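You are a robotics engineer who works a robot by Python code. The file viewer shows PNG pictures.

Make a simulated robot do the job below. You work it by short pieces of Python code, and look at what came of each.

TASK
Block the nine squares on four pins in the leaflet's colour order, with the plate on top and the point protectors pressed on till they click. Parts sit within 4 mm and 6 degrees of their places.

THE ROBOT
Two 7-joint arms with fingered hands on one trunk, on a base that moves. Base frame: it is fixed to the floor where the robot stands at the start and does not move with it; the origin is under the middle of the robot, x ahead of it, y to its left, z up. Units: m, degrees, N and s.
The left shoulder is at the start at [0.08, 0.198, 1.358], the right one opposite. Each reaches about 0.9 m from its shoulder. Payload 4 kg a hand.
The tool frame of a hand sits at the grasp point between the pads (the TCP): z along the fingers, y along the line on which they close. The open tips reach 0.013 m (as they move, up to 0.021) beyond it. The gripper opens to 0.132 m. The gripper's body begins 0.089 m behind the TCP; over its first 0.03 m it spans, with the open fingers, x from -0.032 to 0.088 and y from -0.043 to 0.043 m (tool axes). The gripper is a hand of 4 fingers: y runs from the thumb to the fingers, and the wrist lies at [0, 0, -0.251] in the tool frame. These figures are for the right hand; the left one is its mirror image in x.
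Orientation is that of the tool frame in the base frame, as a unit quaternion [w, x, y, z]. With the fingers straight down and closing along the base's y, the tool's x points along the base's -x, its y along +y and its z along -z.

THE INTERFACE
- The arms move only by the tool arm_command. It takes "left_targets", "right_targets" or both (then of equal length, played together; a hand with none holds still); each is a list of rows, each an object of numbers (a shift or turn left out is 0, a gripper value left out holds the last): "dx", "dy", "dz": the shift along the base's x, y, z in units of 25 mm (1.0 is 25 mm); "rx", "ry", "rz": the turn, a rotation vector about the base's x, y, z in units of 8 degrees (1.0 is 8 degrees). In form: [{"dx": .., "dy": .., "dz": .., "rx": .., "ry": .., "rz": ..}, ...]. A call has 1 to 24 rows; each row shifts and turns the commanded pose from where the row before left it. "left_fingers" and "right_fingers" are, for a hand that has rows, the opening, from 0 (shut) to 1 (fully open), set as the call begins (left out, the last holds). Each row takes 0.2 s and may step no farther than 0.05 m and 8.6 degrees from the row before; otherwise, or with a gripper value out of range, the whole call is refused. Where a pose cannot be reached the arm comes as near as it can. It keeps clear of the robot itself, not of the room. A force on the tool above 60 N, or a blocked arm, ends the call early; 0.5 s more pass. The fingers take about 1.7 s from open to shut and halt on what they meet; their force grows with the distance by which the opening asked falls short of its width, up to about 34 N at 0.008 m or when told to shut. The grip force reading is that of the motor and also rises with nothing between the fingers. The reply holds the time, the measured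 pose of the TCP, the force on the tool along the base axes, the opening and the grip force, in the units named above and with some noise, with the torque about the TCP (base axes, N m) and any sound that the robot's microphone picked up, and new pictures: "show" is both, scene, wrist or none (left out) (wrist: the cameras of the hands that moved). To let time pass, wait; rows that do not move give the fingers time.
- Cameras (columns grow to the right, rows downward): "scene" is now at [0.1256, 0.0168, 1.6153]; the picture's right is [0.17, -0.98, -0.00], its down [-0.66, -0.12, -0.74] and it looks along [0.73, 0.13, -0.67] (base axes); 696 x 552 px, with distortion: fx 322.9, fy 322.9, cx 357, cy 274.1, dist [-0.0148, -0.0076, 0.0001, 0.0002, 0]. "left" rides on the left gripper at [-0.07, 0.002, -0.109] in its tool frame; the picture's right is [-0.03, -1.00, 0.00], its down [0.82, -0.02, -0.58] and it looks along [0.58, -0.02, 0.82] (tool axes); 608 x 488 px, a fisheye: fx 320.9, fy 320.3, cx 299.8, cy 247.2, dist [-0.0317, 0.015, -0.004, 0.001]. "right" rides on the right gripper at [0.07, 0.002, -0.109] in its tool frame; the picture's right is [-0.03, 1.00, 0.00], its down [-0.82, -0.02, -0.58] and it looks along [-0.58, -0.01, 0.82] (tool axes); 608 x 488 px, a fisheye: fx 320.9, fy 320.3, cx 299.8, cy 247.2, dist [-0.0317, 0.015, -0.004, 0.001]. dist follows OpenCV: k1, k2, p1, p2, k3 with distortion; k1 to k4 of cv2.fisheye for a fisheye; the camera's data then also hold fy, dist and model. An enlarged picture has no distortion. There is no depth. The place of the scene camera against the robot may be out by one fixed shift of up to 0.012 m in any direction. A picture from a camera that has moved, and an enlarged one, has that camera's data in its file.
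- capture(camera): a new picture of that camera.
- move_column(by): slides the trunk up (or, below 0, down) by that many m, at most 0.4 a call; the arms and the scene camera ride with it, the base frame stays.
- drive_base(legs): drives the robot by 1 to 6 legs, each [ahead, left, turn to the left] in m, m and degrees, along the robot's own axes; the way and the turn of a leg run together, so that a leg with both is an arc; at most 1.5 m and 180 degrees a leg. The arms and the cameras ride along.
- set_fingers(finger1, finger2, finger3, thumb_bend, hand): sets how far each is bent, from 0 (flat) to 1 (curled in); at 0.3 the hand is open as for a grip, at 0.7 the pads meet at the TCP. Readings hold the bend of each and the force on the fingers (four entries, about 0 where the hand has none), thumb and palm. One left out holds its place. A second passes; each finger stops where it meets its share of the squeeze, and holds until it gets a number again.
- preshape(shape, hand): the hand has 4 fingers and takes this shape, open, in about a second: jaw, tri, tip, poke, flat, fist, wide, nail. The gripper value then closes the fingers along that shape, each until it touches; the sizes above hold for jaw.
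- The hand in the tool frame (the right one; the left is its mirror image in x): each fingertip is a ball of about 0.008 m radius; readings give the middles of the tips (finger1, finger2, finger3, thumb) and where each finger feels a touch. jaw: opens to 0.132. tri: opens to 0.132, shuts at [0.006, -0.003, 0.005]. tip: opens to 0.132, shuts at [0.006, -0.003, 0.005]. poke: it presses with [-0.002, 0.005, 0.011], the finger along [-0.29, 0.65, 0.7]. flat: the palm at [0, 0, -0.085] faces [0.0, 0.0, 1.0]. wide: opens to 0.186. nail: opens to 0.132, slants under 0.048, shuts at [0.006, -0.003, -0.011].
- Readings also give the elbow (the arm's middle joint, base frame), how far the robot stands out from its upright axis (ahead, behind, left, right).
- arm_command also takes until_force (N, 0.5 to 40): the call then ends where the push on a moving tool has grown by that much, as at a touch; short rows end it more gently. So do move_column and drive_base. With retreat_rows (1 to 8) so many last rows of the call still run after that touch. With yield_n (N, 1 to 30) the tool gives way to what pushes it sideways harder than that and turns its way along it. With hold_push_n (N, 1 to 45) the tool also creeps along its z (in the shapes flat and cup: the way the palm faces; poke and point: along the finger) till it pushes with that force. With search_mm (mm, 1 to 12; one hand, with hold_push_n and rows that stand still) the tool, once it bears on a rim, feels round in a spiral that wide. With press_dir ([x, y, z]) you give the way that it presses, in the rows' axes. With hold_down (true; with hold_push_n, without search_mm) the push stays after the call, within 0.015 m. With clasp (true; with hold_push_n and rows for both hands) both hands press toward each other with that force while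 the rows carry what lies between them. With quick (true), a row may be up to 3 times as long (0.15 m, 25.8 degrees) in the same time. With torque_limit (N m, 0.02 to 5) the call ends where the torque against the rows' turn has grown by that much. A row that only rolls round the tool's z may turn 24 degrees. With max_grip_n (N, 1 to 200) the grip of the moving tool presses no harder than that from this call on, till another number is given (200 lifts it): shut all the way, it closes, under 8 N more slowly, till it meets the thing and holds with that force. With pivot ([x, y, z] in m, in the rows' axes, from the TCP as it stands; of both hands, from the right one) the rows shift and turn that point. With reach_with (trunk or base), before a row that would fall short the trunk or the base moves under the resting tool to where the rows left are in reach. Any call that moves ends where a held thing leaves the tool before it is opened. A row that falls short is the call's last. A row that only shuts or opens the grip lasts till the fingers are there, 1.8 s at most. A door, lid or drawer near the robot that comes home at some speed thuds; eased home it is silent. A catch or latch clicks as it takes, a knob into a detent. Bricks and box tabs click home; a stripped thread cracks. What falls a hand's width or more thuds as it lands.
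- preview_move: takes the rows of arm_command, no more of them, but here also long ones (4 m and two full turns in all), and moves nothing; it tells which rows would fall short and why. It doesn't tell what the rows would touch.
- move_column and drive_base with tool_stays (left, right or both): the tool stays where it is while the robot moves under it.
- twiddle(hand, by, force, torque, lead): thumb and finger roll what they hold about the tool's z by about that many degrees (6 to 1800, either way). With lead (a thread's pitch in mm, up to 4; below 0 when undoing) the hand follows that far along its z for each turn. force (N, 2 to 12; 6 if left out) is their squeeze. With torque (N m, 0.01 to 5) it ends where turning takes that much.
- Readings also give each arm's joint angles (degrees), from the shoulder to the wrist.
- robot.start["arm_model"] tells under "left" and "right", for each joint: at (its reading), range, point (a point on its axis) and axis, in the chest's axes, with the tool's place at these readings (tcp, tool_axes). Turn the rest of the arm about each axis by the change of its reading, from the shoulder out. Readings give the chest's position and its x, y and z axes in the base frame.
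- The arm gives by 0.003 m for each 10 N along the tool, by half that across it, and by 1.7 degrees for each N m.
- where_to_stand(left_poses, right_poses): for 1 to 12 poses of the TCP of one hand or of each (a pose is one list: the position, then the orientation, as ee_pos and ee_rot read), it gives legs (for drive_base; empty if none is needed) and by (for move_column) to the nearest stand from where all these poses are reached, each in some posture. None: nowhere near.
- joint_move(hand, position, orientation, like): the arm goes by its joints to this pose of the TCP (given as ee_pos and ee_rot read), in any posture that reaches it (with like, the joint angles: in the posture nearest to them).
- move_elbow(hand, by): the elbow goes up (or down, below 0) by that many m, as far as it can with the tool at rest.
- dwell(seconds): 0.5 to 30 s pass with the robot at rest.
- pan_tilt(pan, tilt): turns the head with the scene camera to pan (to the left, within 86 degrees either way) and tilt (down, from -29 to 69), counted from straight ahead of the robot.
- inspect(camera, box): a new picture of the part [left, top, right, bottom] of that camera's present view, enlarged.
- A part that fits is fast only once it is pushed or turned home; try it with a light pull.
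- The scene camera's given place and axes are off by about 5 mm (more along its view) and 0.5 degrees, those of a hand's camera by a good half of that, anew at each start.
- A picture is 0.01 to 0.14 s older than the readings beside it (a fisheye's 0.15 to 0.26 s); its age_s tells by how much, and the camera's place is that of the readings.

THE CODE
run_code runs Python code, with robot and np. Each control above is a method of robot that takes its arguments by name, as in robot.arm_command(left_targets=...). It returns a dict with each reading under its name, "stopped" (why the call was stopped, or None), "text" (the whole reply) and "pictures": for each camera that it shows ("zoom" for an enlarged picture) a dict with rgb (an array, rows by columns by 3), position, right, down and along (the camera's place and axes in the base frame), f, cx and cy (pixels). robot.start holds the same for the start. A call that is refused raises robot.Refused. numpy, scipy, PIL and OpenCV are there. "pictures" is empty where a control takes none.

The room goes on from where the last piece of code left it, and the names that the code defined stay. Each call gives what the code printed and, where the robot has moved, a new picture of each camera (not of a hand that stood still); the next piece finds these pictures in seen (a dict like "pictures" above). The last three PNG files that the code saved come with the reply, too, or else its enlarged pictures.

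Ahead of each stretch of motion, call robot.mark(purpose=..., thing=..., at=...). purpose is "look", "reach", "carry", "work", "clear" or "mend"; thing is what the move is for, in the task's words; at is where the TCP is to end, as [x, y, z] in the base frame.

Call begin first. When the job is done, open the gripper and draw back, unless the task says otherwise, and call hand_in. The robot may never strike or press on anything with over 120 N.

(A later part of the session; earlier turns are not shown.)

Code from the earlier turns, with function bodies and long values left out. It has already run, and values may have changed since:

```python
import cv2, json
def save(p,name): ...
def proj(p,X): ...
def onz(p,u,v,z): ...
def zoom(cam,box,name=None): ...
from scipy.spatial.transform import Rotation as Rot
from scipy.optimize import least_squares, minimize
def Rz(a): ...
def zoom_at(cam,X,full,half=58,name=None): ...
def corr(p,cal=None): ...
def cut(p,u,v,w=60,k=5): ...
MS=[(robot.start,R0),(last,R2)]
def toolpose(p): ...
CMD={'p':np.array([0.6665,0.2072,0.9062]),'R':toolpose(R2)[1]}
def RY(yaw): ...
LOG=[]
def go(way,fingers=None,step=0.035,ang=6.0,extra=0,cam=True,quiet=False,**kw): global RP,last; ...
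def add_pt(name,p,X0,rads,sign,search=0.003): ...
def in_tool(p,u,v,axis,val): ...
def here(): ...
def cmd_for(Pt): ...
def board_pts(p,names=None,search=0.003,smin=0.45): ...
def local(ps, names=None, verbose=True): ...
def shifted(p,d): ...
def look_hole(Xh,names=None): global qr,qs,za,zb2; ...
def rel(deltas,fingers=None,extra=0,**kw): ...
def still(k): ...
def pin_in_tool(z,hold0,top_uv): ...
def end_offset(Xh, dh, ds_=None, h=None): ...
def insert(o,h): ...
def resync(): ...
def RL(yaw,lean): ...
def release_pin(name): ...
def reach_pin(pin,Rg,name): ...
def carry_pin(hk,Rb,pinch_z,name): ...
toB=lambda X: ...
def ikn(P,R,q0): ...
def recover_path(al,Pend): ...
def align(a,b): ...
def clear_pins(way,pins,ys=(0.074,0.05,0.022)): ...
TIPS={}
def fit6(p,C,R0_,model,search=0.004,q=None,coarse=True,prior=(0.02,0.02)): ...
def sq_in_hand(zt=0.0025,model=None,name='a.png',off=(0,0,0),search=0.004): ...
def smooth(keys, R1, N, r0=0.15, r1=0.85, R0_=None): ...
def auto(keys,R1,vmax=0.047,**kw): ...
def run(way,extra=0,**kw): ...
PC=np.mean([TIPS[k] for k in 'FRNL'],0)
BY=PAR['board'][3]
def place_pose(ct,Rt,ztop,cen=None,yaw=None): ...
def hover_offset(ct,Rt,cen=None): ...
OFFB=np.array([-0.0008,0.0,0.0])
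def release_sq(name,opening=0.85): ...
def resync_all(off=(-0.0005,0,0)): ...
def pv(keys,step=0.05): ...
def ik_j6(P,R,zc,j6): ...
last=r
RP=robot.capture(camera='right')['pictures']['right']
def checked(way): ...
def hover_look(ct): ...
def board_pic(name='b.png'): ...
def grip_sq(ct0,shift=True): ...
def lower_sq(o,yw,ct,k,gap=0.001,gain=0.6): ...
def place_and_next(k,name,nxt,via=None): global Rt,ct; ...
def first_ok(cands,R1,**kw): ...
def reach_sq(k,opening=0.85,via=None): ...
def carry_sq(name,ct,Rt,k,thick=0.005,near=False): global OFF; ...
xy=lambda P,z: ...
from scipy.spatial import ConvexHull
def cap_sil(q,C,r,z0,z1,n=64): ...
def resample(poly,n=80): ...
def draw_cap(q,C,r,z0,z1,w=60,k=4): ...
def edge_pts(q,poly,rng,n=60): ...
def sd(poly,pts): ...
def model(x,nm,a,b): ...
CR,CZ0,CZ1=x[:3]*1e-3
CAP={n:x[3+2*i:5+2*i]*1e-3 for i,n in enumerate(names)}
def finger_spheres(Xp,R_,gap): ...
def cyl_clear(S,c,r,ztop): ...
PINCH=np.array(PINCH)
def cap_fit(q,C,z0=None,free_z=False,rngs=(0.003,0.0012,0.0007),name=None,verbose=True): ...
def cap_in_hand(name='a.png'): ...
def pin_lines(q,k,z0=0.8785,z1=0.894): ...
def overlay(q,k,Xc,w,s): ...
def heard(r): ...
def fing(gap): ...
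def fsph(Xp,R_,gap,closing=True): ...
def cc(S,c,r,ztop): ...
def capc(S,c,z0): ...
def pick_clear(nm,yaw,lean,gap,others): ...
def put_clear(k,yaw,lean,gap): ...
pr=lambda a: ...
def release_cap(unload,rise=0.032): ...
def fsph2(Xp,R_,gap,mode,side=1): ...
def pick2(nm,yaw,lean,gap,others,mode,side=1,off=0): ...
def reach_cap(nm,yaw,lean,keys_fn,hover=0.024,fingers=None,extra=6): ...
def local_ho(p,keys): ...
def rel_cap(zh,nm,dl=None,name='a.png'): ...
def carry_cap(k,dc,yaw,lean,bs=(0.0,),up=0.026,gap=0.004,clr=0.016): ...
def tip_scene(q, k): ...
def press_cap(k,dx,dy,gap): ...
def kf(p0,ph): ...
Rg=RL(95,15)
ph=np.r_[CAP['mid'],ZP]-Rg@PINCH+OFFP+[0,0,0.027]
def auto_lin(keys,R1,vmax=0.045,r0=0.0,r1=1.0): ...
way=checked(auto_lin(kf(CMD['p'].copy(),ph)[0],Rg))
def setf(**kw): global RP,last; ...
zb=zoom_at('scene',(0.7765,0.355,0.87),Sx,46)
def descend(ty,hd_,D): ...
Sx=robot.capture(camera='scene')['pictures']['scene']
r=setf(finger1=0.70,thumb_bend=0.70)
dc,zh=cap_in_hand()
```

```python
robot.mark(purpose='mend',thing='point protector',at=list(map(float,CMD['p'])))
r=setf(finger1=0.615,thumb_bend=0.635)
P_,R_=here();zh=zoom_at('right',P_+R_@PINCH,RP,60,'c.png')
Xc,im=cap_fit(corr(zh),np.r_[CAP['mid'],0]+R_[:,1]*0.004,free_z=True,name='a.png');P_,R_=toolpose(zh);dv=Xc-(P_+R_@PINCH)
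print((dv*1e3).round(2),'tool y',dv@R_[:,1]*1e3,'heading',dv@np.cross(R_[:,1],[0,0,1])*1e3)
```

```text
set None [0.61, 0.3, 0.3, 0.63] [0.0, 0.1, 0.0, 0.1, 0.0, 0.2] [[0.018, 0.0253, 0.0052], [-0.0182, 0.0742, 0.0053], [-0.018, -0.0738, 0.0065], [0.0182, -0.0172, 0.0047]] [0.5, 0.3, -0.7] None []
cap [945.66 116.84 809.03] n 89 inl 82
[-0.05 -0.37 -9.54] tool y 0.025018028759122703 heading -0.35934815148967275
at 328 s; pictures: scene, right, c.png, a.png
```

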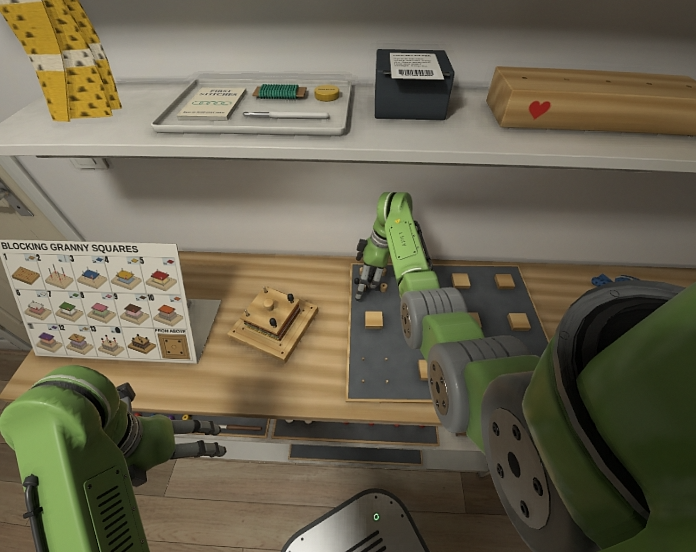

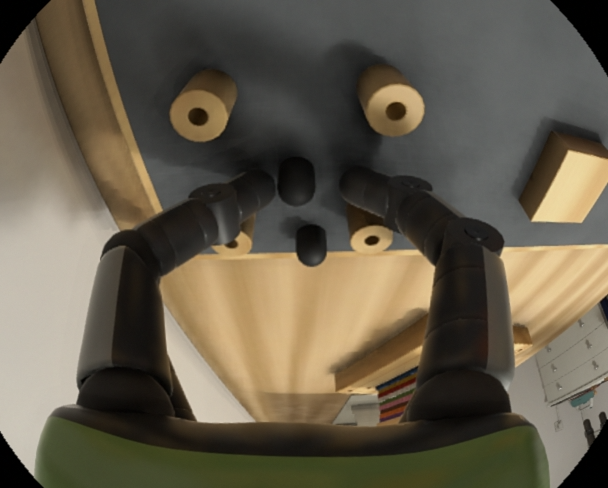

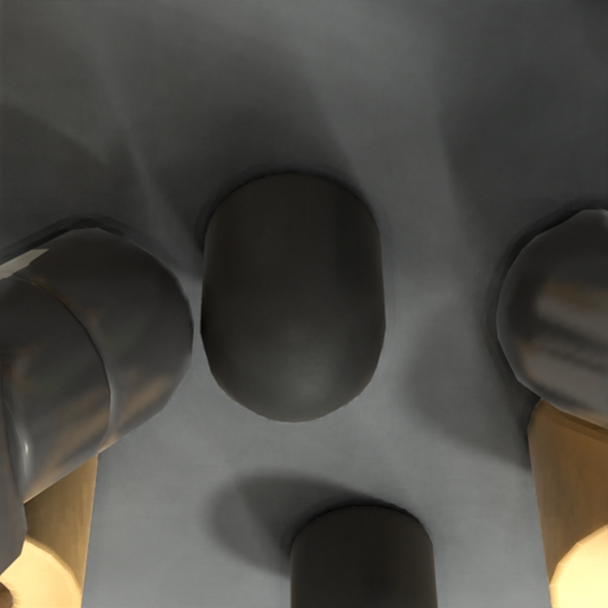

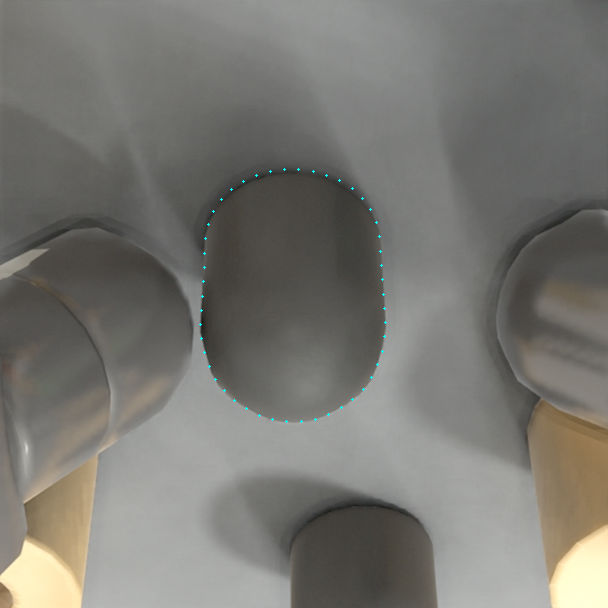

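```python
r=rel([(0,0,1.5)],quiet=True)
r=setf(finger1=0.645)
P_,R_=here();zh=zoom_at('right',P_+R_@PINCH,RP,60)
rel_cap(zh,'mid')
```

```text
moved mm (cam) [-0.6 -0.4  0.9] (read) [-1.7  0.   1.7]
set None [0.64, 0.3, 0.3, 0.63] [0.0, 0.0, 0.1, 0.1, 0.0, 0.0] [[0.0182, 0.0178, 0.0057], [-0.0182, 0.0742, 0.0053], [-0.018, -0.0738, 0.0065], [0.0181, -0.0193, 0.0055]] [-0.1, 0.8, 0.5] None []
cap [945.89 116.51 807.62] n 90 inl 82
free z cap base - pinch [  0.43  -0.24 -11.58] tool y -0.46 heading -0.28
cap [945.92 116.18 808.04] n 90 inl 80
fixed z cap base - pinch [  0.45  -0.57 -11.16] tool y -0.45 heading -0.61
at 330 s; pictures: scene, right, a.png
```

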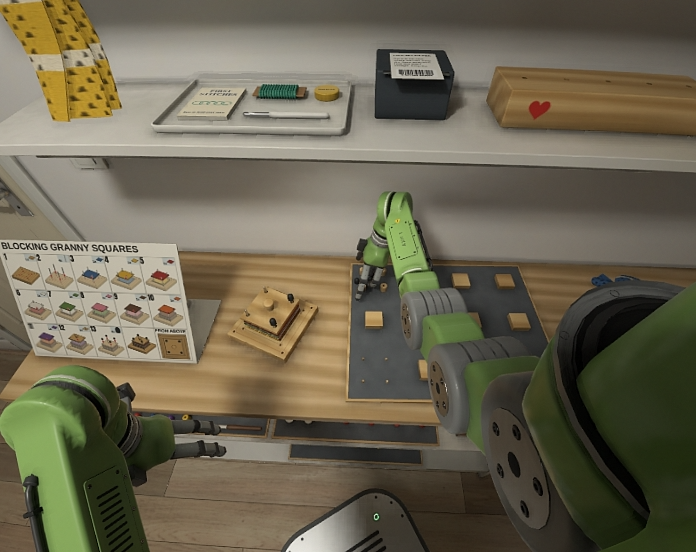

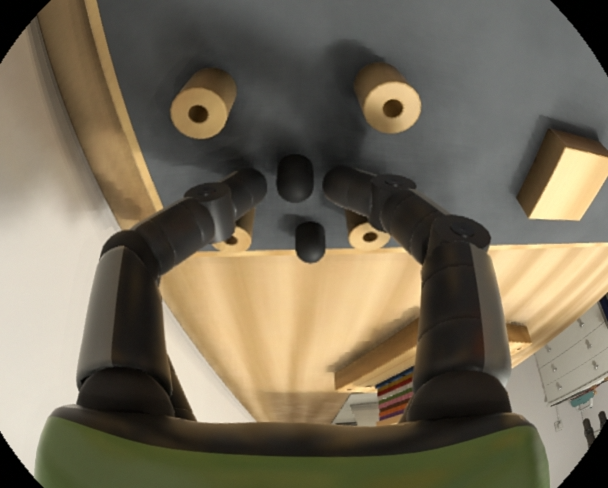

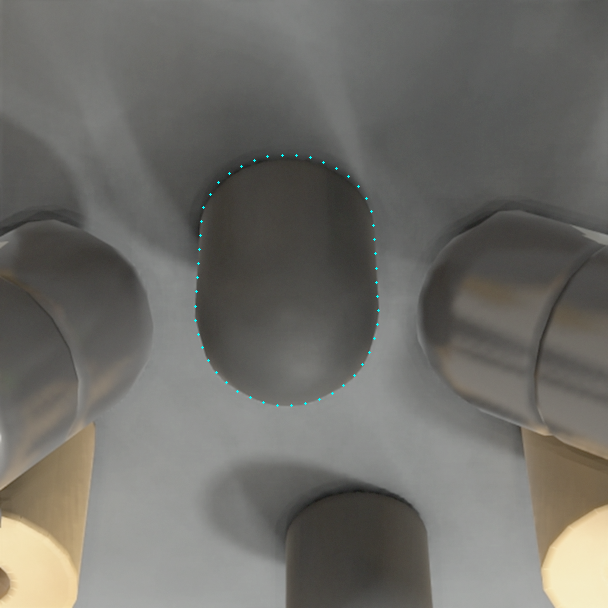

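```python
r=setf(finger1=0.70,thumb_bend=0.70);print(r['right_grip_force'],r['right_width'])
dc,zh=cap_in_hand()
```

```text
set None [0.61, 0.3, 0.3, 0.72] [9.3, 0.0, 0.0, 0.0, 7.3, 0.0] [[0.0177, 0.0211, 0.0079], [-0.0182, 0.0742, 0.0053], [-0.018, -0.0738, 0.0065], [0.0179, -0.0036, 0.0037]] [1.2, 0.0, 2.3] [[0.0197, 0.0174, 0.0104], None, None, [0.0191, 0.0009, 0.0062]] []
8.1 0.0111
cap [941.52 114.54 814.53] n 34 inl 18
cap base minus pinch, world mm [-3.61 -3.27 -7.45] along tool y 3.89 along heading -2.91
at 331 s; pictures: scene, right, a.png
```

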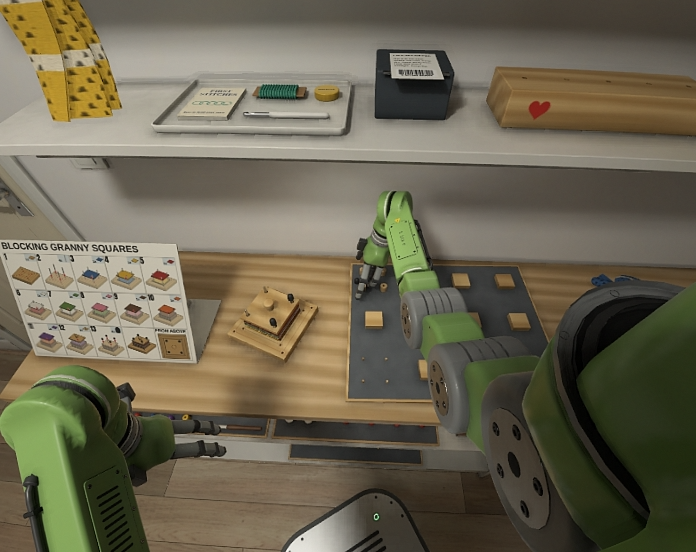

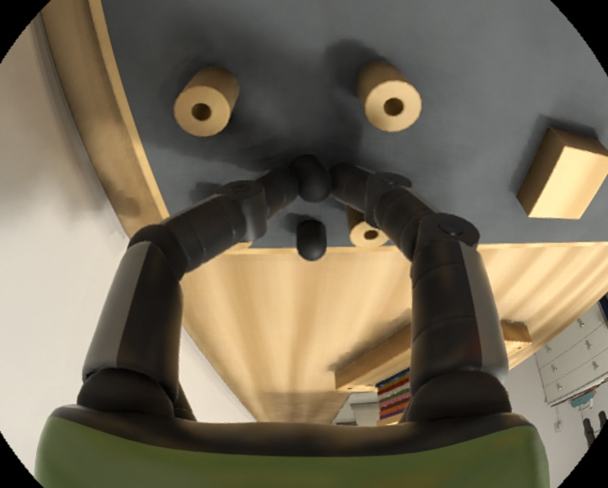

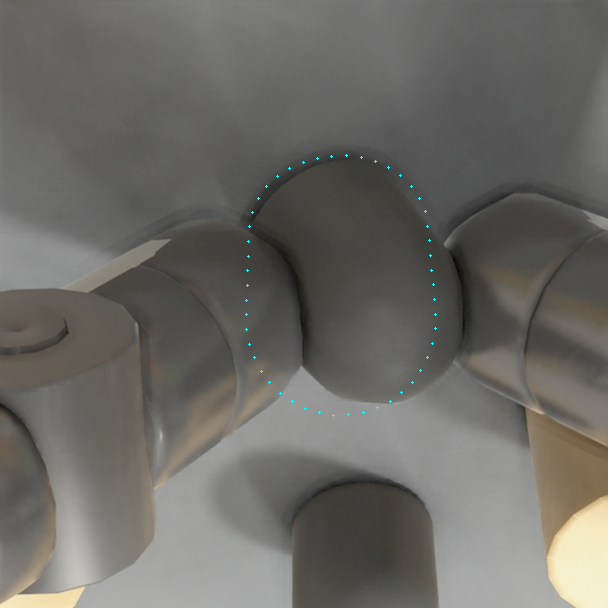

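```python
r=setf(finger1=0.64,thumb_bend=0.635)
P_,R_=here();zh=zoom_at('right',P_+R_@PINCH,RP,60)
rel_cap(zh,'mid')
print(LOG[-2])
```

```text
set None [0.64, 0.3, 0.3, 0.64] [0.0, 0.0, 0.0, 0.1, 0.1, 0.0] [[0.0177, 0.0186, 0.0041], [-0.0182, 0.0742, 0.0053], [-0.018, -0.0738, 0.0065], [0.0181, -0.0196, 0.0054]] [-0.2, 0.5, 0.9] None []
cap [943.64 114.81 808.13] n 89 inl 79
free z cap base - pinch [ -2.26  -0.79 -11.27] tool y 2.28 heading -0.58
cap [943.64 114.87 808.04] n 89 inl 80
fixed z cap base - pinch [ -2.27  -0.73 -11.35] tool y 2.28 heading -0.52
clock: 331.0
left_ee_pos: [0.414, 0.3993, 0.9571]
left_ee_rot: [-0.001, -0.295, 0.955, 0.0]
left_force: [-0.8, 0.1, 0.2]
left_mean force: [-0.34, -0.18, 0.1]
left_moment: [0.04, -0.03, 0.02]
left_width: 0.132
left_grip_force: 0.1
left_shape: jaw
left_bend: [0.3, 0.3, 0.3, 0.3]
left_finger forces: [0.1, 0.0, 0.1, 0.0, 0.0, 0.1]
left_fingertips: [[-0.018, 0.0737, 0.0052], [0.0179, 0.074, 0.0046], [0.0183, -0.0745, 0.005], [-0.0181, -0.074, 0.0042]]
left_joint angles: [-3.8, -59.6, 91.8, 85.1, 108.9, 160.6, -157.3]
left_elbow: [0.1642, 0.2515, 1.0978]
right_ee_pos: [0.9447, 0.1322, 0.8331]
right_ee_rot: [-0.087, 0.734, -0.666, -0.099]
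right_force: [1.2, 0.0, 2.3]
right_mean force: [-0.05, 0.07, 1.33]
right_moment: [-0.06, -0.01, 0.01]
right_width: 0.0111
right_grip_force: 8.1
right_shape: fingers
right_bend: [0.61, 0.3, 0.3, 0.72]
right_finger forces: [9.3, 0.0, 0.0, 0.0, 7.3, 0.0]
right_fingertips: [[0.0177, 0.0211, 0.0079], [-0.0182, 0.0742, 0.0053], [-0.018, -0.0738, 0.0065], [0.0179, -0.0036, 0.0037]]
right_touch: [[0.0197, 0.0174, 0.0104], -, -, [0.0191, 0.0009, 0.0062]]
right_joint angles: [21.1, 37.3, 9.7, 47.5, 157.9, 113.1, -28.4]
right_elbow: [0.6532, -0.0038, 1.0867]
trunk travel left (down, up): [-0.719, 0.121]
robot x, y, heading: [0.231, 0.0546, 34.3]
stands out: [0.718, 0.275, 0.275, 0.454]
chest position: [0.2338, 0.0577, 1.3085]
chest axes: [[0.8253, 0.5647, -0.0018], [-0.5647, 0.8253, 0.0005], [0.0018, 0.0006, 1.0]]
head pan, tilt: [-28.0, 49.9]
at 332 s; pictures: scene, right, a.png
```

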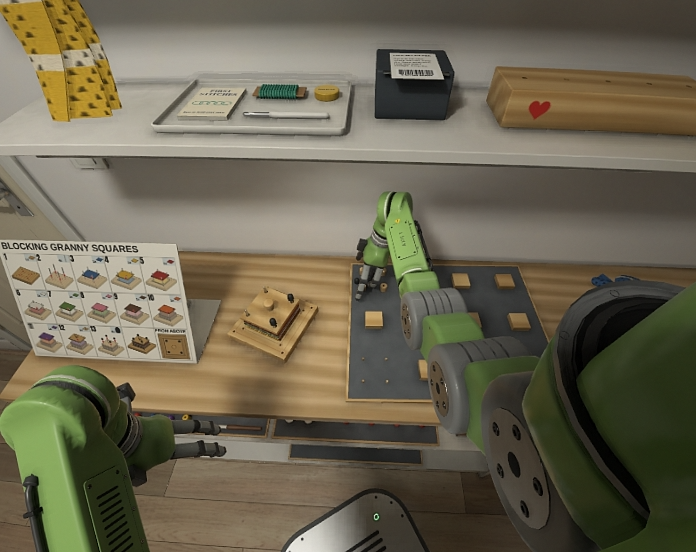

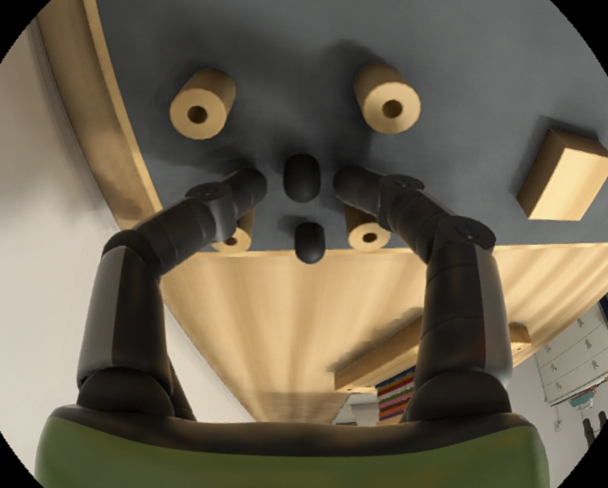

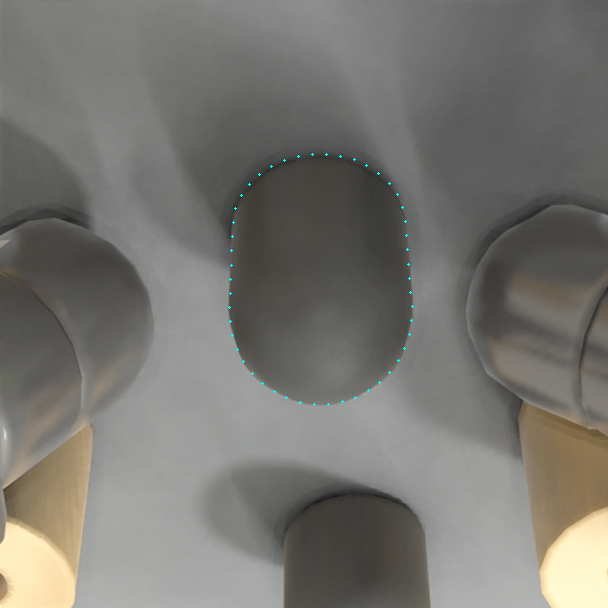

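```python
r=setf(thumb_bend=0.665)
P_,R_=here();zh=zoom_at('right',P_+R_@PINCH,RP,60)
rel_cap(zh,'mid')
```

```text
set None [0.64, 0.3, 0.3, 0.66] [0.1, 0.0, 0.0, 0.0, 0.0, 0.1] [[0.0182, 0.0184, 0.0043], [-0.0182, 0.0742, 0.0053], [-0.018, -0.0738, 0.0065], [0.0179, -0.0146, 0.004]] [0.7, 0.6, -0.2] None []
cap [943.83 114.84 807.86] n 90 inl 81
free z cap base - pinch [ -2.19  -0.78 -11.64] tool y 2.21 heading -0.57
cap [943.84 114.69 808.04] n 90 inl 81
fixed z cap base - pinch [ -2.18  -0.92 -11.46] tool y 2.21 heading -0.71
at 333 s; pictures: scene, right, a.png
```

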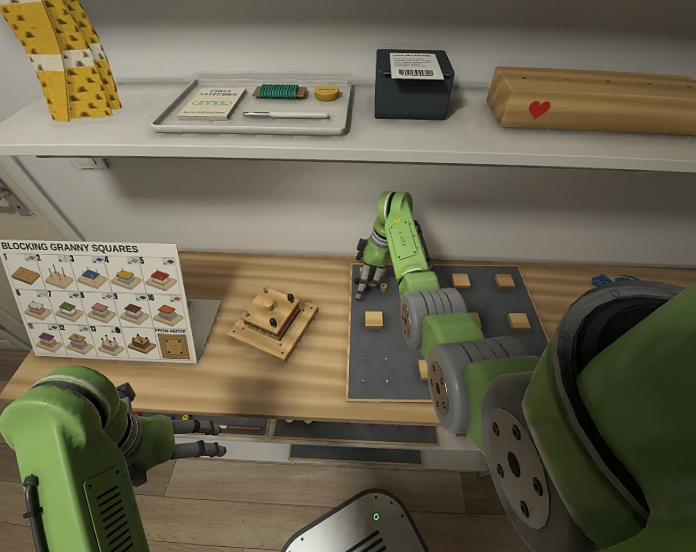

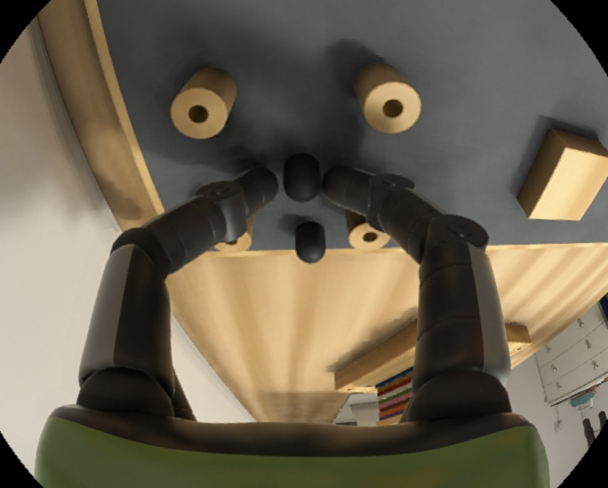

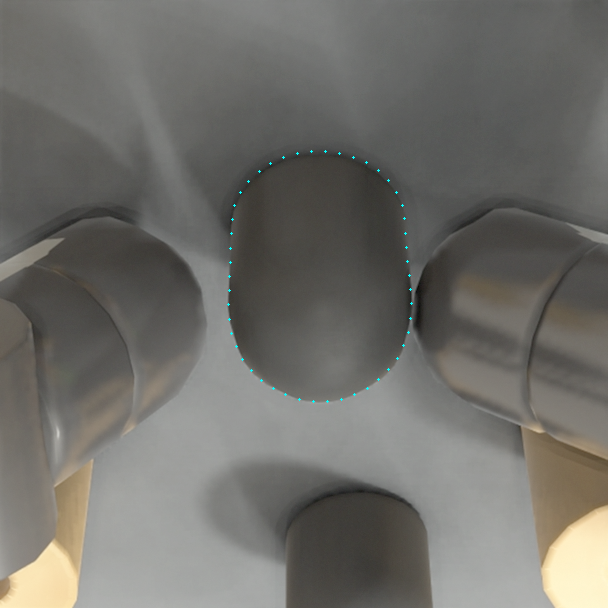

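```python
Rc=CMD['R'];d=Rc[:,1]*0.6+np.cross(Rc[:,1],[0,0,1])*-0.5
r=rel([(d[0],d[1],-0.9)],quiet=True)
r=setf(finger1=0.70,thumb_bend=0.678);print(r['right_grip_force'],r['right_width'])
dc,zh=cap_in_hand()
```

```text
moved mm (cam) [-0.4  0.1 -0.1] (read) [-0.3 -1.7 -0.6]
set None [0.66, 0.3, 0.3, 0.67] [5.0, 0.0, 0.0, 0.0, 3.1, 0.0] [[0.0181, 0.0137, 0.0074], [-0.0182, 0.0742, 0.0053], [-0.018, -0.0738, 0.0065], [0.0182, -0.0124, 0.005]] [0.0, -0.3, 1.7] [[0.0208, 0.01, 0.0099], None, None, [0.0184, -0.0068, 0.006]] []
3.9 0.0122
cap [946.79 116.74 809.16] n 88 inl 52
cap base minus pinch, world mm [  0.     0.59 -11.09] along tool y -0.09 along heading 0.59
at 335 s; pictures: scene, right, a.png
```

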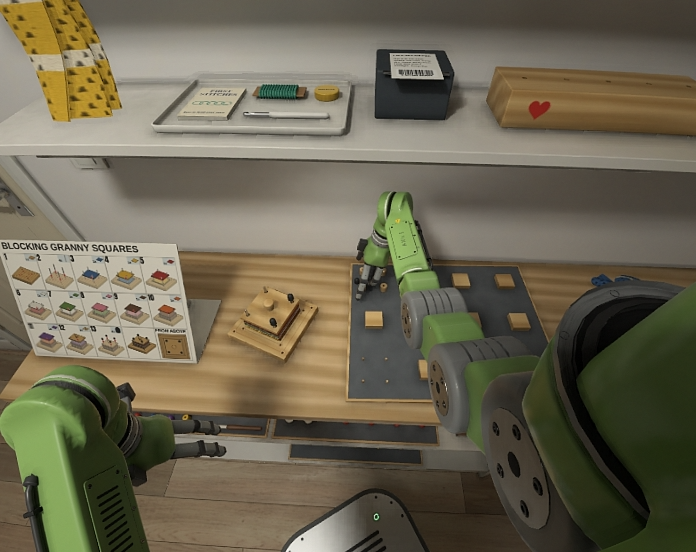

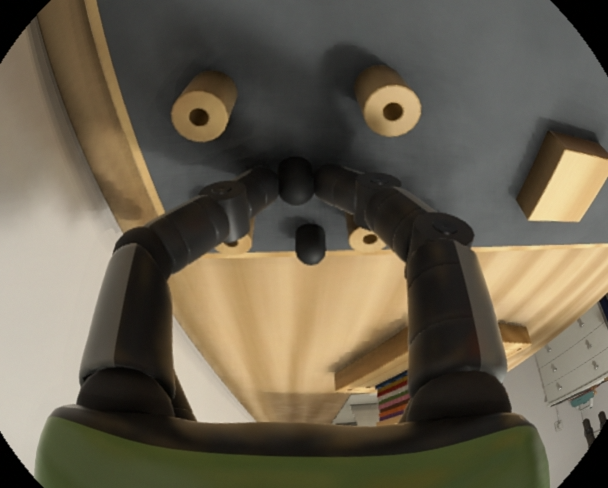

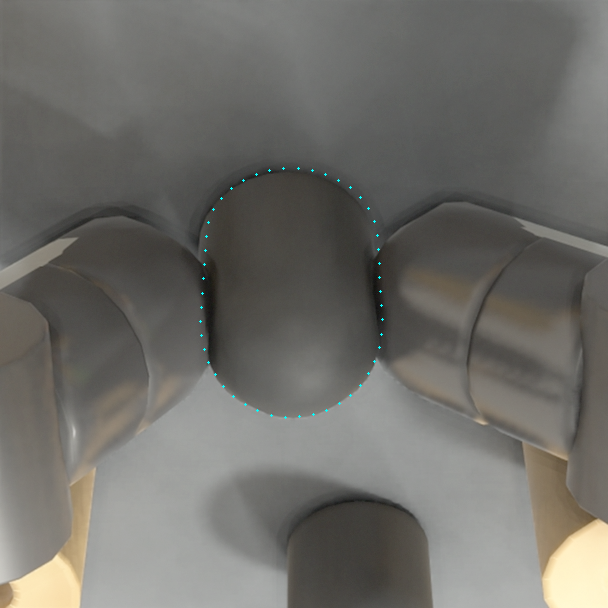

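```python
robot.mark(purpose='carry',thing='point protector',at=[0.752,0.42,0.92])
r=rel([(0,0,2.5),(0,0,6),(0,0,10),(0,0,8)],extra=2)
def cap_fit5(zh,C0,name='a.png'):
    # cap with tilt: x = base centre (mm) and two tilt angles
    q=corr(zh);Hc=CZ1-CZ0;th=np.linspace(0,2*np.pi,48,endpoint=False);P=[np.c_[CR*np.cos(th),CR*np.sin(th),0*th]]
    for ph in np.linspace(0,np.pi/2,14): P.append(np.c_[CR*np.cos(ph)*np.cos(th),CR*np.cos(ph)*np.sin(th),np.full(48,Hc-CR+CR*np.sin(ph))])
    P=np.vstack(P)-[0,0,0.010]
    def sil(x):
        uv=proj(q,x[:3]*1e-3+P@Rot.from_rotvec(np.radians([x[3],x[4],0])).as_matrix().T);return uv[ConvexHull(uv).vertices]
    P_,R_=toolpose(zh);x=np.r_[np.array(C0)*1e3,0,0];sc=q['f']/((C0-q['position'])@q['along']);hd=np.cross(R_[:,1],[0,0,1])
    pu=proj(q,C0)[0]
    for rg in (0.0025,0.0012,0.0007):
        ep=edge_pts(q,sil(x),rg*sc,n=110);ep=ep[np.abs(ep[:,1]-pu[1])>0.0056*sc]
        s=least_squares(lambda x:np.r_[sd(sil(x),ep)/sc*1e3/0.1,(x[:3]-C0*1e3)@hd/1.0,x[3:]/6],x,loss='cauchy');x=s.x
    ax=Rot.from_rotvec(np.radians([x[3],x[4],0])).as_matrix()[:,2];base=x[:3]*1e-3-ax*0.010;Xp=P_+R_@PINCH
    print('centre-pinch',((x[:3]*1e-3-Xp)*1e3).round(2),'base-pinch',((base-Xp)*1e3).round(2),'top leans to tool y',round(np.degrees(ax@R_[:,1]),1),'to heading',round(np.degrees(ax@hd),1),'inl',int((abs(s.fun[:-3])<2).sum()),len(ep))
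    im=(255*(q['rgb']/255.)**0.6).astype(np.uint8)
    for a,b in resample(sil(x),50)[0]: cv2.circle(im,(int(round(a)),int(round(b))),1,(0,255,255),-1)
    save(im,name);return base-Xp,ax
P_,R_=here();zh=zoom_at('right',P_+R_@PINCH,RP,60);P_,R_=toolpose(zh)
dc,ax=cap_fit5(zh,P_+R_@PINCH-[0,0,0.001])
```

```text
stopped: None t 336.6 rows 6
  tcp(cam) [0.9448 0.1316 0.8543] read [0.9436, 0.1305, 0.8544] cmd [0.9437 0.1312 0.8544] rot err [0.05 0.24 0.36]
  F [0.0, 0.2, 0.5] M [0.0, 0.01, 0.0] w 0.0121 grip 2.8 ff [2.9, 0.1, 0.1, 0.1, 2.8, 0.0]
  tips [[0.0175, 0.0126, 0.0064], [-0.0182, 0.0742, 0.0053], [-0.018, -0.0738, 0.0065], [0.0181, -0.014, 0.0063]] q [21.3, 35.7, 13.0, 49.8, 154.9, 118.9, -30.6] chest z 1.3085
  > right_mean force: [0.06, -0.23, -0.2]
  > right_touch: [[0.0191, 0.007, 0.0077], -, -, [0.0186, -0.0079, 0.0064]]
  > right joints allow a turn about the tool's z of: [200.0, -140.0]
  moved mm (cam) [-1.  -0.9 24.5] (read) [-1.  -1.4 24.7]
centre-pinch [ 0.87 -0.37 -0.21] base-pinch [  1.26   0.58 -10.15] top leans to tool y 3.0 to heading -5.2 inl 52 56
at 337 s; pictures: scene, right, a.png
```

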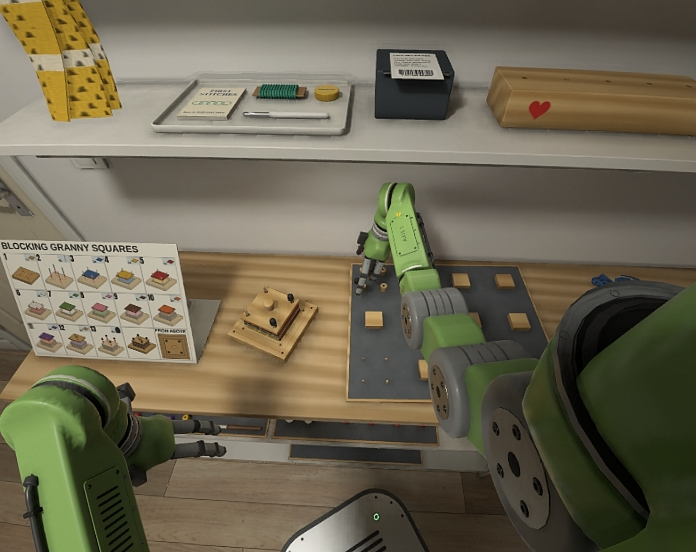

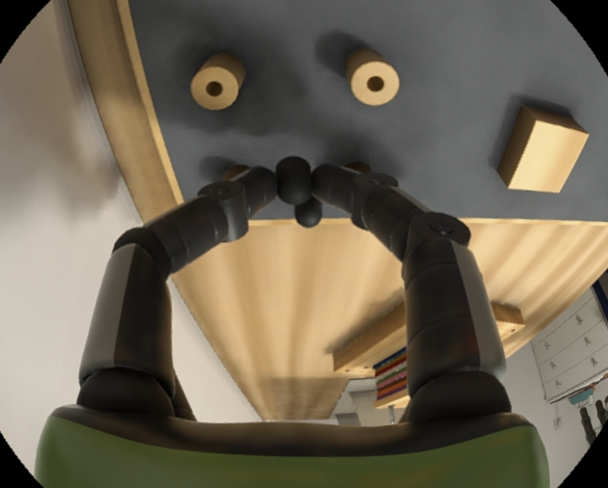

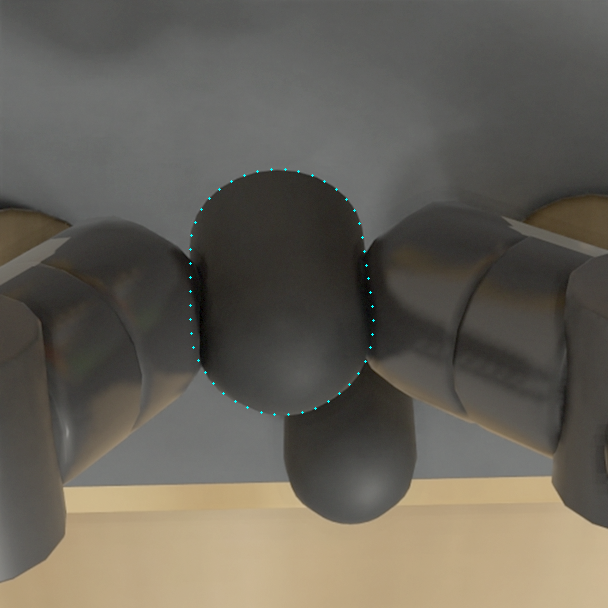

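```python
qb=shifted(zb,local([zb]))
for k in 'FL':
    u_,v_=tip_scene(qb,k);Xt=onz(qb,u_-0.1,v_-2.6,0.8977);print(k,((Xt-TIPS[k])*1e3).round(2));TIPS[k]=np.r_[Xt[:2],0.8975]
def path_clear(way,mode,gap=0.011):
    out=[];prev=(CMD['p'],CMD['R'])
    for P,R_ in way:
        c=9
        for s in (0.33,0.66,1):
            Pi=prev[0]*(1-s)+P*s;S=fsph2(Pi+R_@PINCH,R_,gap,mode)
            near_pl=np.abs((S[:,:2]-PC[:2])@Rz(BY)[:2,:2]).max(1)<0.053+0.012
            c=min([c,cc(S,PC,0.0125,0.9035)]+[capc(S,TIPS[j],0.8875) for j in 'RN']+[cc(S,TIPS['F'],0.003,0.8977)]+([(S[near_pl,2]-S[near_pl,3]).min()-0.8785] if near_pl.any() else []))
        out.append(int(c*1e3));prev=(P,R_)
    return out
Rc=CMD['R'];Rb=Rot.from_rotvec(RL(70,15)[:,1]*0).as_matrix()@RL(70,15)
hd=np.cross(Rb[:,1],[0,0,1]);Rb=Rot.from_rotvec(hd*np.radians(2.5)*np.sign(np.cross(hd,[0,0,1.])@-Rb[:,1])).as_matrix()@Rb
axb=Rb@Rc.T@ax;print('tilt at the pin',np.degrees(axb@Rb[:,1]),np.degrees(axb@hd))
cb=PINCH+Rc.T@dc;pb=TIPS['L']+[0,0,0.0045]-Rb@cb+OFFB
robot.mark(purpose='carry',thing='point protector',at=list(map(float,pb)))
p0=CMD['p'].copy();u=(pb-p0)*[1,1,0];L=np.linalg.norm(u);u/=L;zc=pb[2]+0.015
way=checked(auto_lin([xy(p0+u*0.02,p0[2]+0.028),xy(p0+u*L*0.33,zc-0.005),xy(pb-u*L*0.3,zc),xy(pb-u*0.018,zc-0.002),pb],Rb,vmax=0.036,r0=0.1,r1=0.8))
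pcx=path_clear(way,'open');print(pcx);assert min(pcx)>6
r=run(way,extra=6)
P_,R_=here();zh=zoom_at('right',P_+R_@PINCH,RP,60);P_,R_=toolpose(zh)
dc,ax=cap_fit5(zh,P_+R_@PINCH-[0,0,0.001])
Sx=robot.capture(camera='scene')['pictures']['scene'];zs_=zoom_at('scene',TIPS['L'],Sx,40,'b.png')
```

```text
local ['R2', 'R3', 'L2', 'L3'] [-0.28  0.52 -0.05] rms 0.009 r 3.01
F [0.57 0.31 0.21]
L [0.48 0.69 0.21]
tilt at the pin 2.705640486530872 -5.260792720769075
rows 15
[156, 145, 124, 95, 65, 37, 23, 25, 11, 14, 11, 11, 16, 21, 21]
stopped: None t 341.7 rows 21
  tcp(cam) [0.7575 0.4198 0.9209] read [0.7572, 0.4188, 0.9214] cmd [0.7564 0.4192 0.9217] rot err [0.13 0.36 0.4 ]
  F [-0.8, -0.1, -0.4] M [-0.01, -0.02, -0.02] w 0.0108 grip 2.8 ff [3.0, 0.0, 0.0, 0.0, 3.0, 0.0]
  tips [[0.0185, 0.015, 0.0076], [-0.0182, 0.0742, 0.0053], [-0.018, -0.0738, 0.0065], [0.0189, -0.0115, 0.0049]] q [-16.4, 31.5, 16.7, 64.5, 145.1, 123.2, 30.1] chest z 1.3091
  > right_mean force: [0.09, 0.11, 0.07]
  > right_touch: [[0.0191, 0.01, 0.007], -, -, [0.0193, -0.0053, 0.0066]]
  > right joints allow a turn about the tool's z of: [140.0, -200.0]
centre-pinch [-1.93  0.99 -1.22] base-pinch [ -1.19   1.38 -11.18] top leans to tool y 6.1 to heading -3.5 inl 63 64
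at 342 s; pictures: scene, right, a.png, b.png
```

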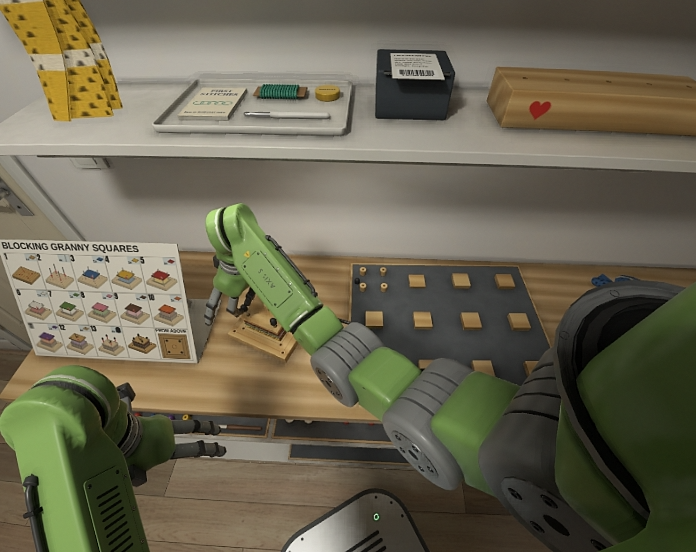

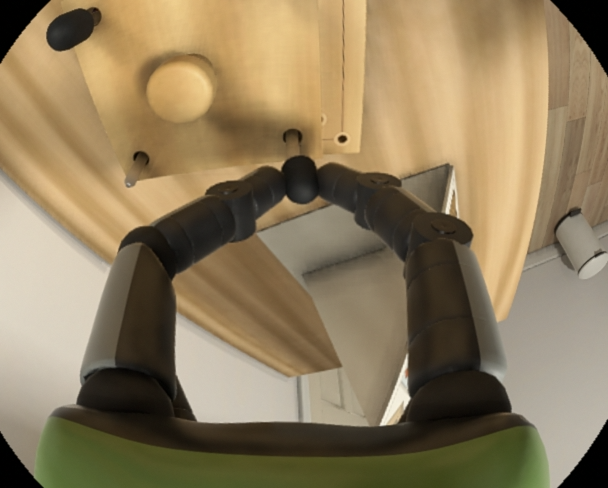

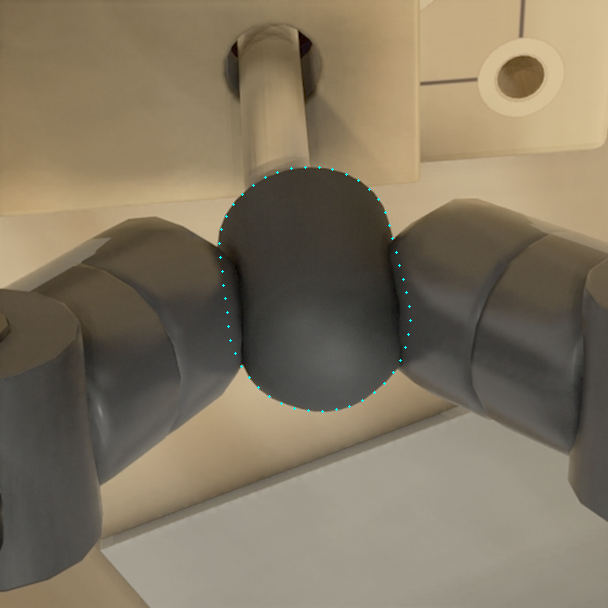

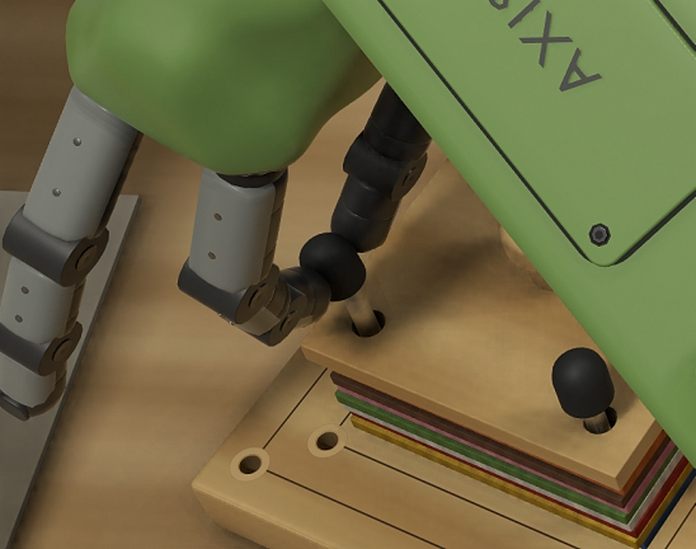

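```python
zw=zoom('right',[120,20,400,245]);dl=local([zw],['L3','L2'])+np.array(zw['position'])-np.array(zh['position'])
qh=shifted(zh,dl);ds=local([zs_],['L2','L3']);qs=shifted(zs_,ds)
def cap_pts():
    Hc=CZ1-CZ0;th=np.linspace(0,2*np.pi,48,endpoint=False);P=[np.c_[CR*np.cos(th),CR*np.sin(th),0*th]]
    for ph in np.linspace(0,np.pi/2,14): P.append(np.c_[CR*np.cos(ph)*np.cos(th),CR*np.cos(ph)*np.sin(th),np.full(48,Hc-CR+CR*np.sin(ph))])
    return np.vstack(P)
CP=cap_pts()
def sil5(q,x):
    uv=proj(q,x[:3]*1e-3+CP@Rot.from_rotvec(np.radians([x[3],x[4],0])).as_matrix().T);return uv[ConvexHull(uv).vertices]
def fit2(qs_,x,k,name='a.png'):
    scs=[q['f']/((x[:3]*1e-3-q['position'])@q['along']) for q in qs_]
    for rg in (0.0018,0.001,0.0006):
        eps=[edge_pts(q,sil5(q,x),rg*sc,n=100) for q,sc in zip(qs_,scs)]
        s=least_squares(lambda x:np.r_[np.concatenate([sd(sil5(q,x),e_)/sc*1e3/0.12 for q,e_,sc in zip(qs_,eps,scs)]),x[3:]/8],x,loss='cauchy');x=s.x
    ims=[]
    for q,sc in zip(qs_,scs):
        w=int(sc*0.022);s_=max(2,600//(2*w));u,v=proj(q,TIPS[k]+[0,0,0.003])[0];u=int(u);v=int(v);im=cut(q,u,v,w,s_);im=(255*(im/255.)**0.6).astype(np.uint8)
        f=lambda a,b:(int((a-(u-w)+0.5)*s_),int((b-(v-w)+0.5)*s_))
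        for a,b in resample(sil5(q,x),50)[0]: cv2.circle(im,f(a,b),1,(0,255,255),-1)
        for a,b in pin_lines(q,k): cv2.circle(im,f(a,b),1,(255,0,0),-1)
        ims.append(cv2.resize(im,(600,600)))
    save(np.hstack(ims),name);ax=Rot.from_rotvec(np.radians([x[3],x[4],0])).as_matrix()[:,2]
    print('base - tip mm',(x[:3]-TIPS[k]*1e3).round(2),'top leans (x,y) deg',np.degrees(ax[:2]).round(1));return x,ax
P_,R_=toolpose(zh);x0=np.r_[(P_+R_@PINCH+dc+dl)*1e3,-np.degrees(ax[1]),np.degrees(ax[0])];print((x0[:3]-TIPS['L']*1e3).round(2),np.degrees(ax[:2]))
xc,ax=fit2([qh,qs],x0,'L')
```

```text
local ['L3'] [-0.34  0.31  0.19] rms 0.001 r 2.87
local ['L2', 'L3'] [-0.44  0.45  0.08] rms 0.005 r 3.02
[-2.11  2.14  2.86] [-4.2256 -2.1971]
base - tip mm [-2.35  1.16  4.65] top leans (x,y) deg [-5.9 -5.4]
at 342 s; pictures: a.png
```

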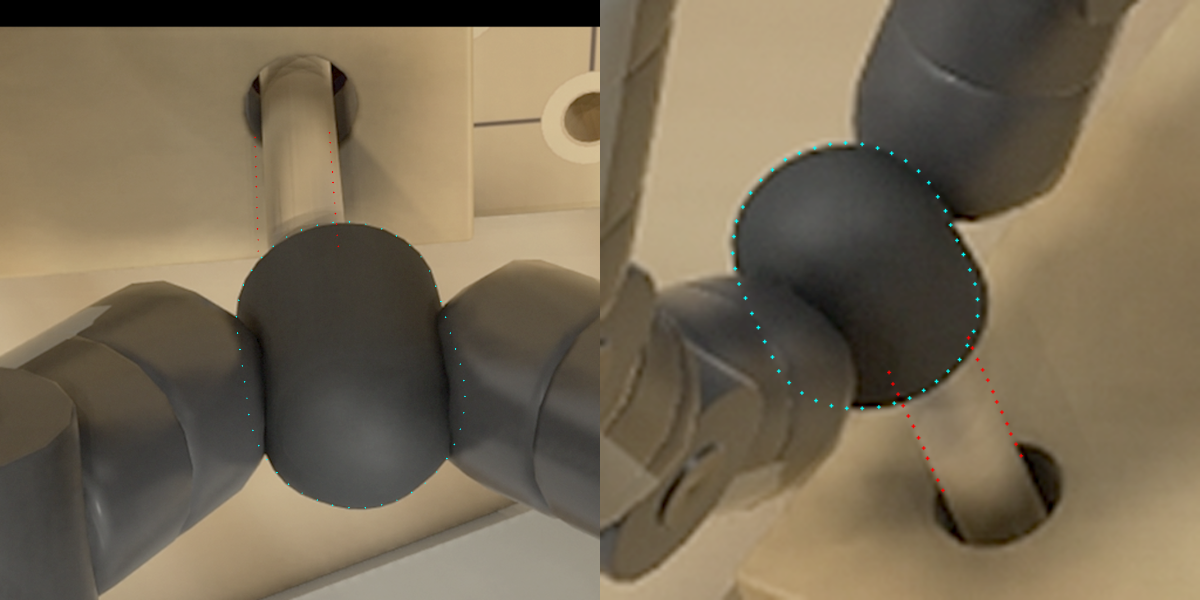

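```python
P_,R_=toolpose(zh);lev=xc[:3]*1e-3-(P_+dl)   # TCP -> cap base
Rq=Rot.from_rotvec(np.radians([-2.5,5.0,0])).as_matrix();print(np.degrees((Rq@np.array([-5.5,-3,57.3])/57.3)[:2]))
p1=CMD['p']+lev-Rq@lev+np.array([1.9,-0.75,-1.2])*1e-3
way=checked([((CMD['p']+p1)/2,Rot.from_rotvec(np.radians([-1.25,2.5,0])).as_matrix()@CMD['R']),(p1,Rq@CMD['R'])])
r=run(way,extra=5)
def two_view(k,x0,names):
    global zh,zs_,dl
    P_,R_=here();zh=zoom_at('right',P_+R_@PINCH,RP,60)
    zw=zoom('right',[160,20,440,245]);dl=local([zw],names)+np.array(zw['position'])-np.array(zh['position'])
    Sx=robot.capture(camera='scene')['pictures']['scene'];zs_=zoom_at('scene',TIPS[k],Sx,40,'b.png')
    return fit2([shifted(zh,dl),shifted(zs_,local([zs_]))],x0,k)
xc,ax=two_view('L',np.r_[TIPS['L']*1e3+[0,0,3.3],0,0],['L3','L2'])
```

```text
[-0.4809 -0.4904]
stopped: None t 343.2 rows 7
  tcp(cam) [0.7603 0.4199 0.9204] read [0.7601, 0.4202, 0.9202] cmd [0.7599 0.4192 0.9191] rot err [0.09 0.21 0.02]
  F [0.3, -0.2, -0.1] M [-0.04, -0.03, -0.04] w 0.0104 grip 2.7 ff [2.9, 0.0, 0.1, 0.0, 2.9, 0.0]
  tips [[0.0185, 0.015, 0.0076], [-0.0182, 0.0742, 0.0053], [-0.018, -0.0738, 0.0065], [0.0189, -0.0115, 0.0049]] q [-15.3, 37.3, 14.6, 57.3, 145.9, 125.7, 29.0] chest z 1.3091
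  > right_mean force: [-0.21, -0.03, -0.17]
  > right_touch: [[0.0191, 0.0099, 0.0074], -, -, [0.0194, -0.0051, 0.0068]]
  > right joints allow a turn about the tool's z of: [140.0, -200.0]
local ['L3'] [ 0.08 -0.58 -0.34] rms 0.001 r 2.91
local ['L2', 'L3'] [-0.41  0.47  0.04] rms 0.002 r 3.02
base - tip mm [-0.61  0.9   2.45] top leans (x,y) deg [-1.   1.7]
at 343 s; pictures: scene, right, b.png, a.png
```

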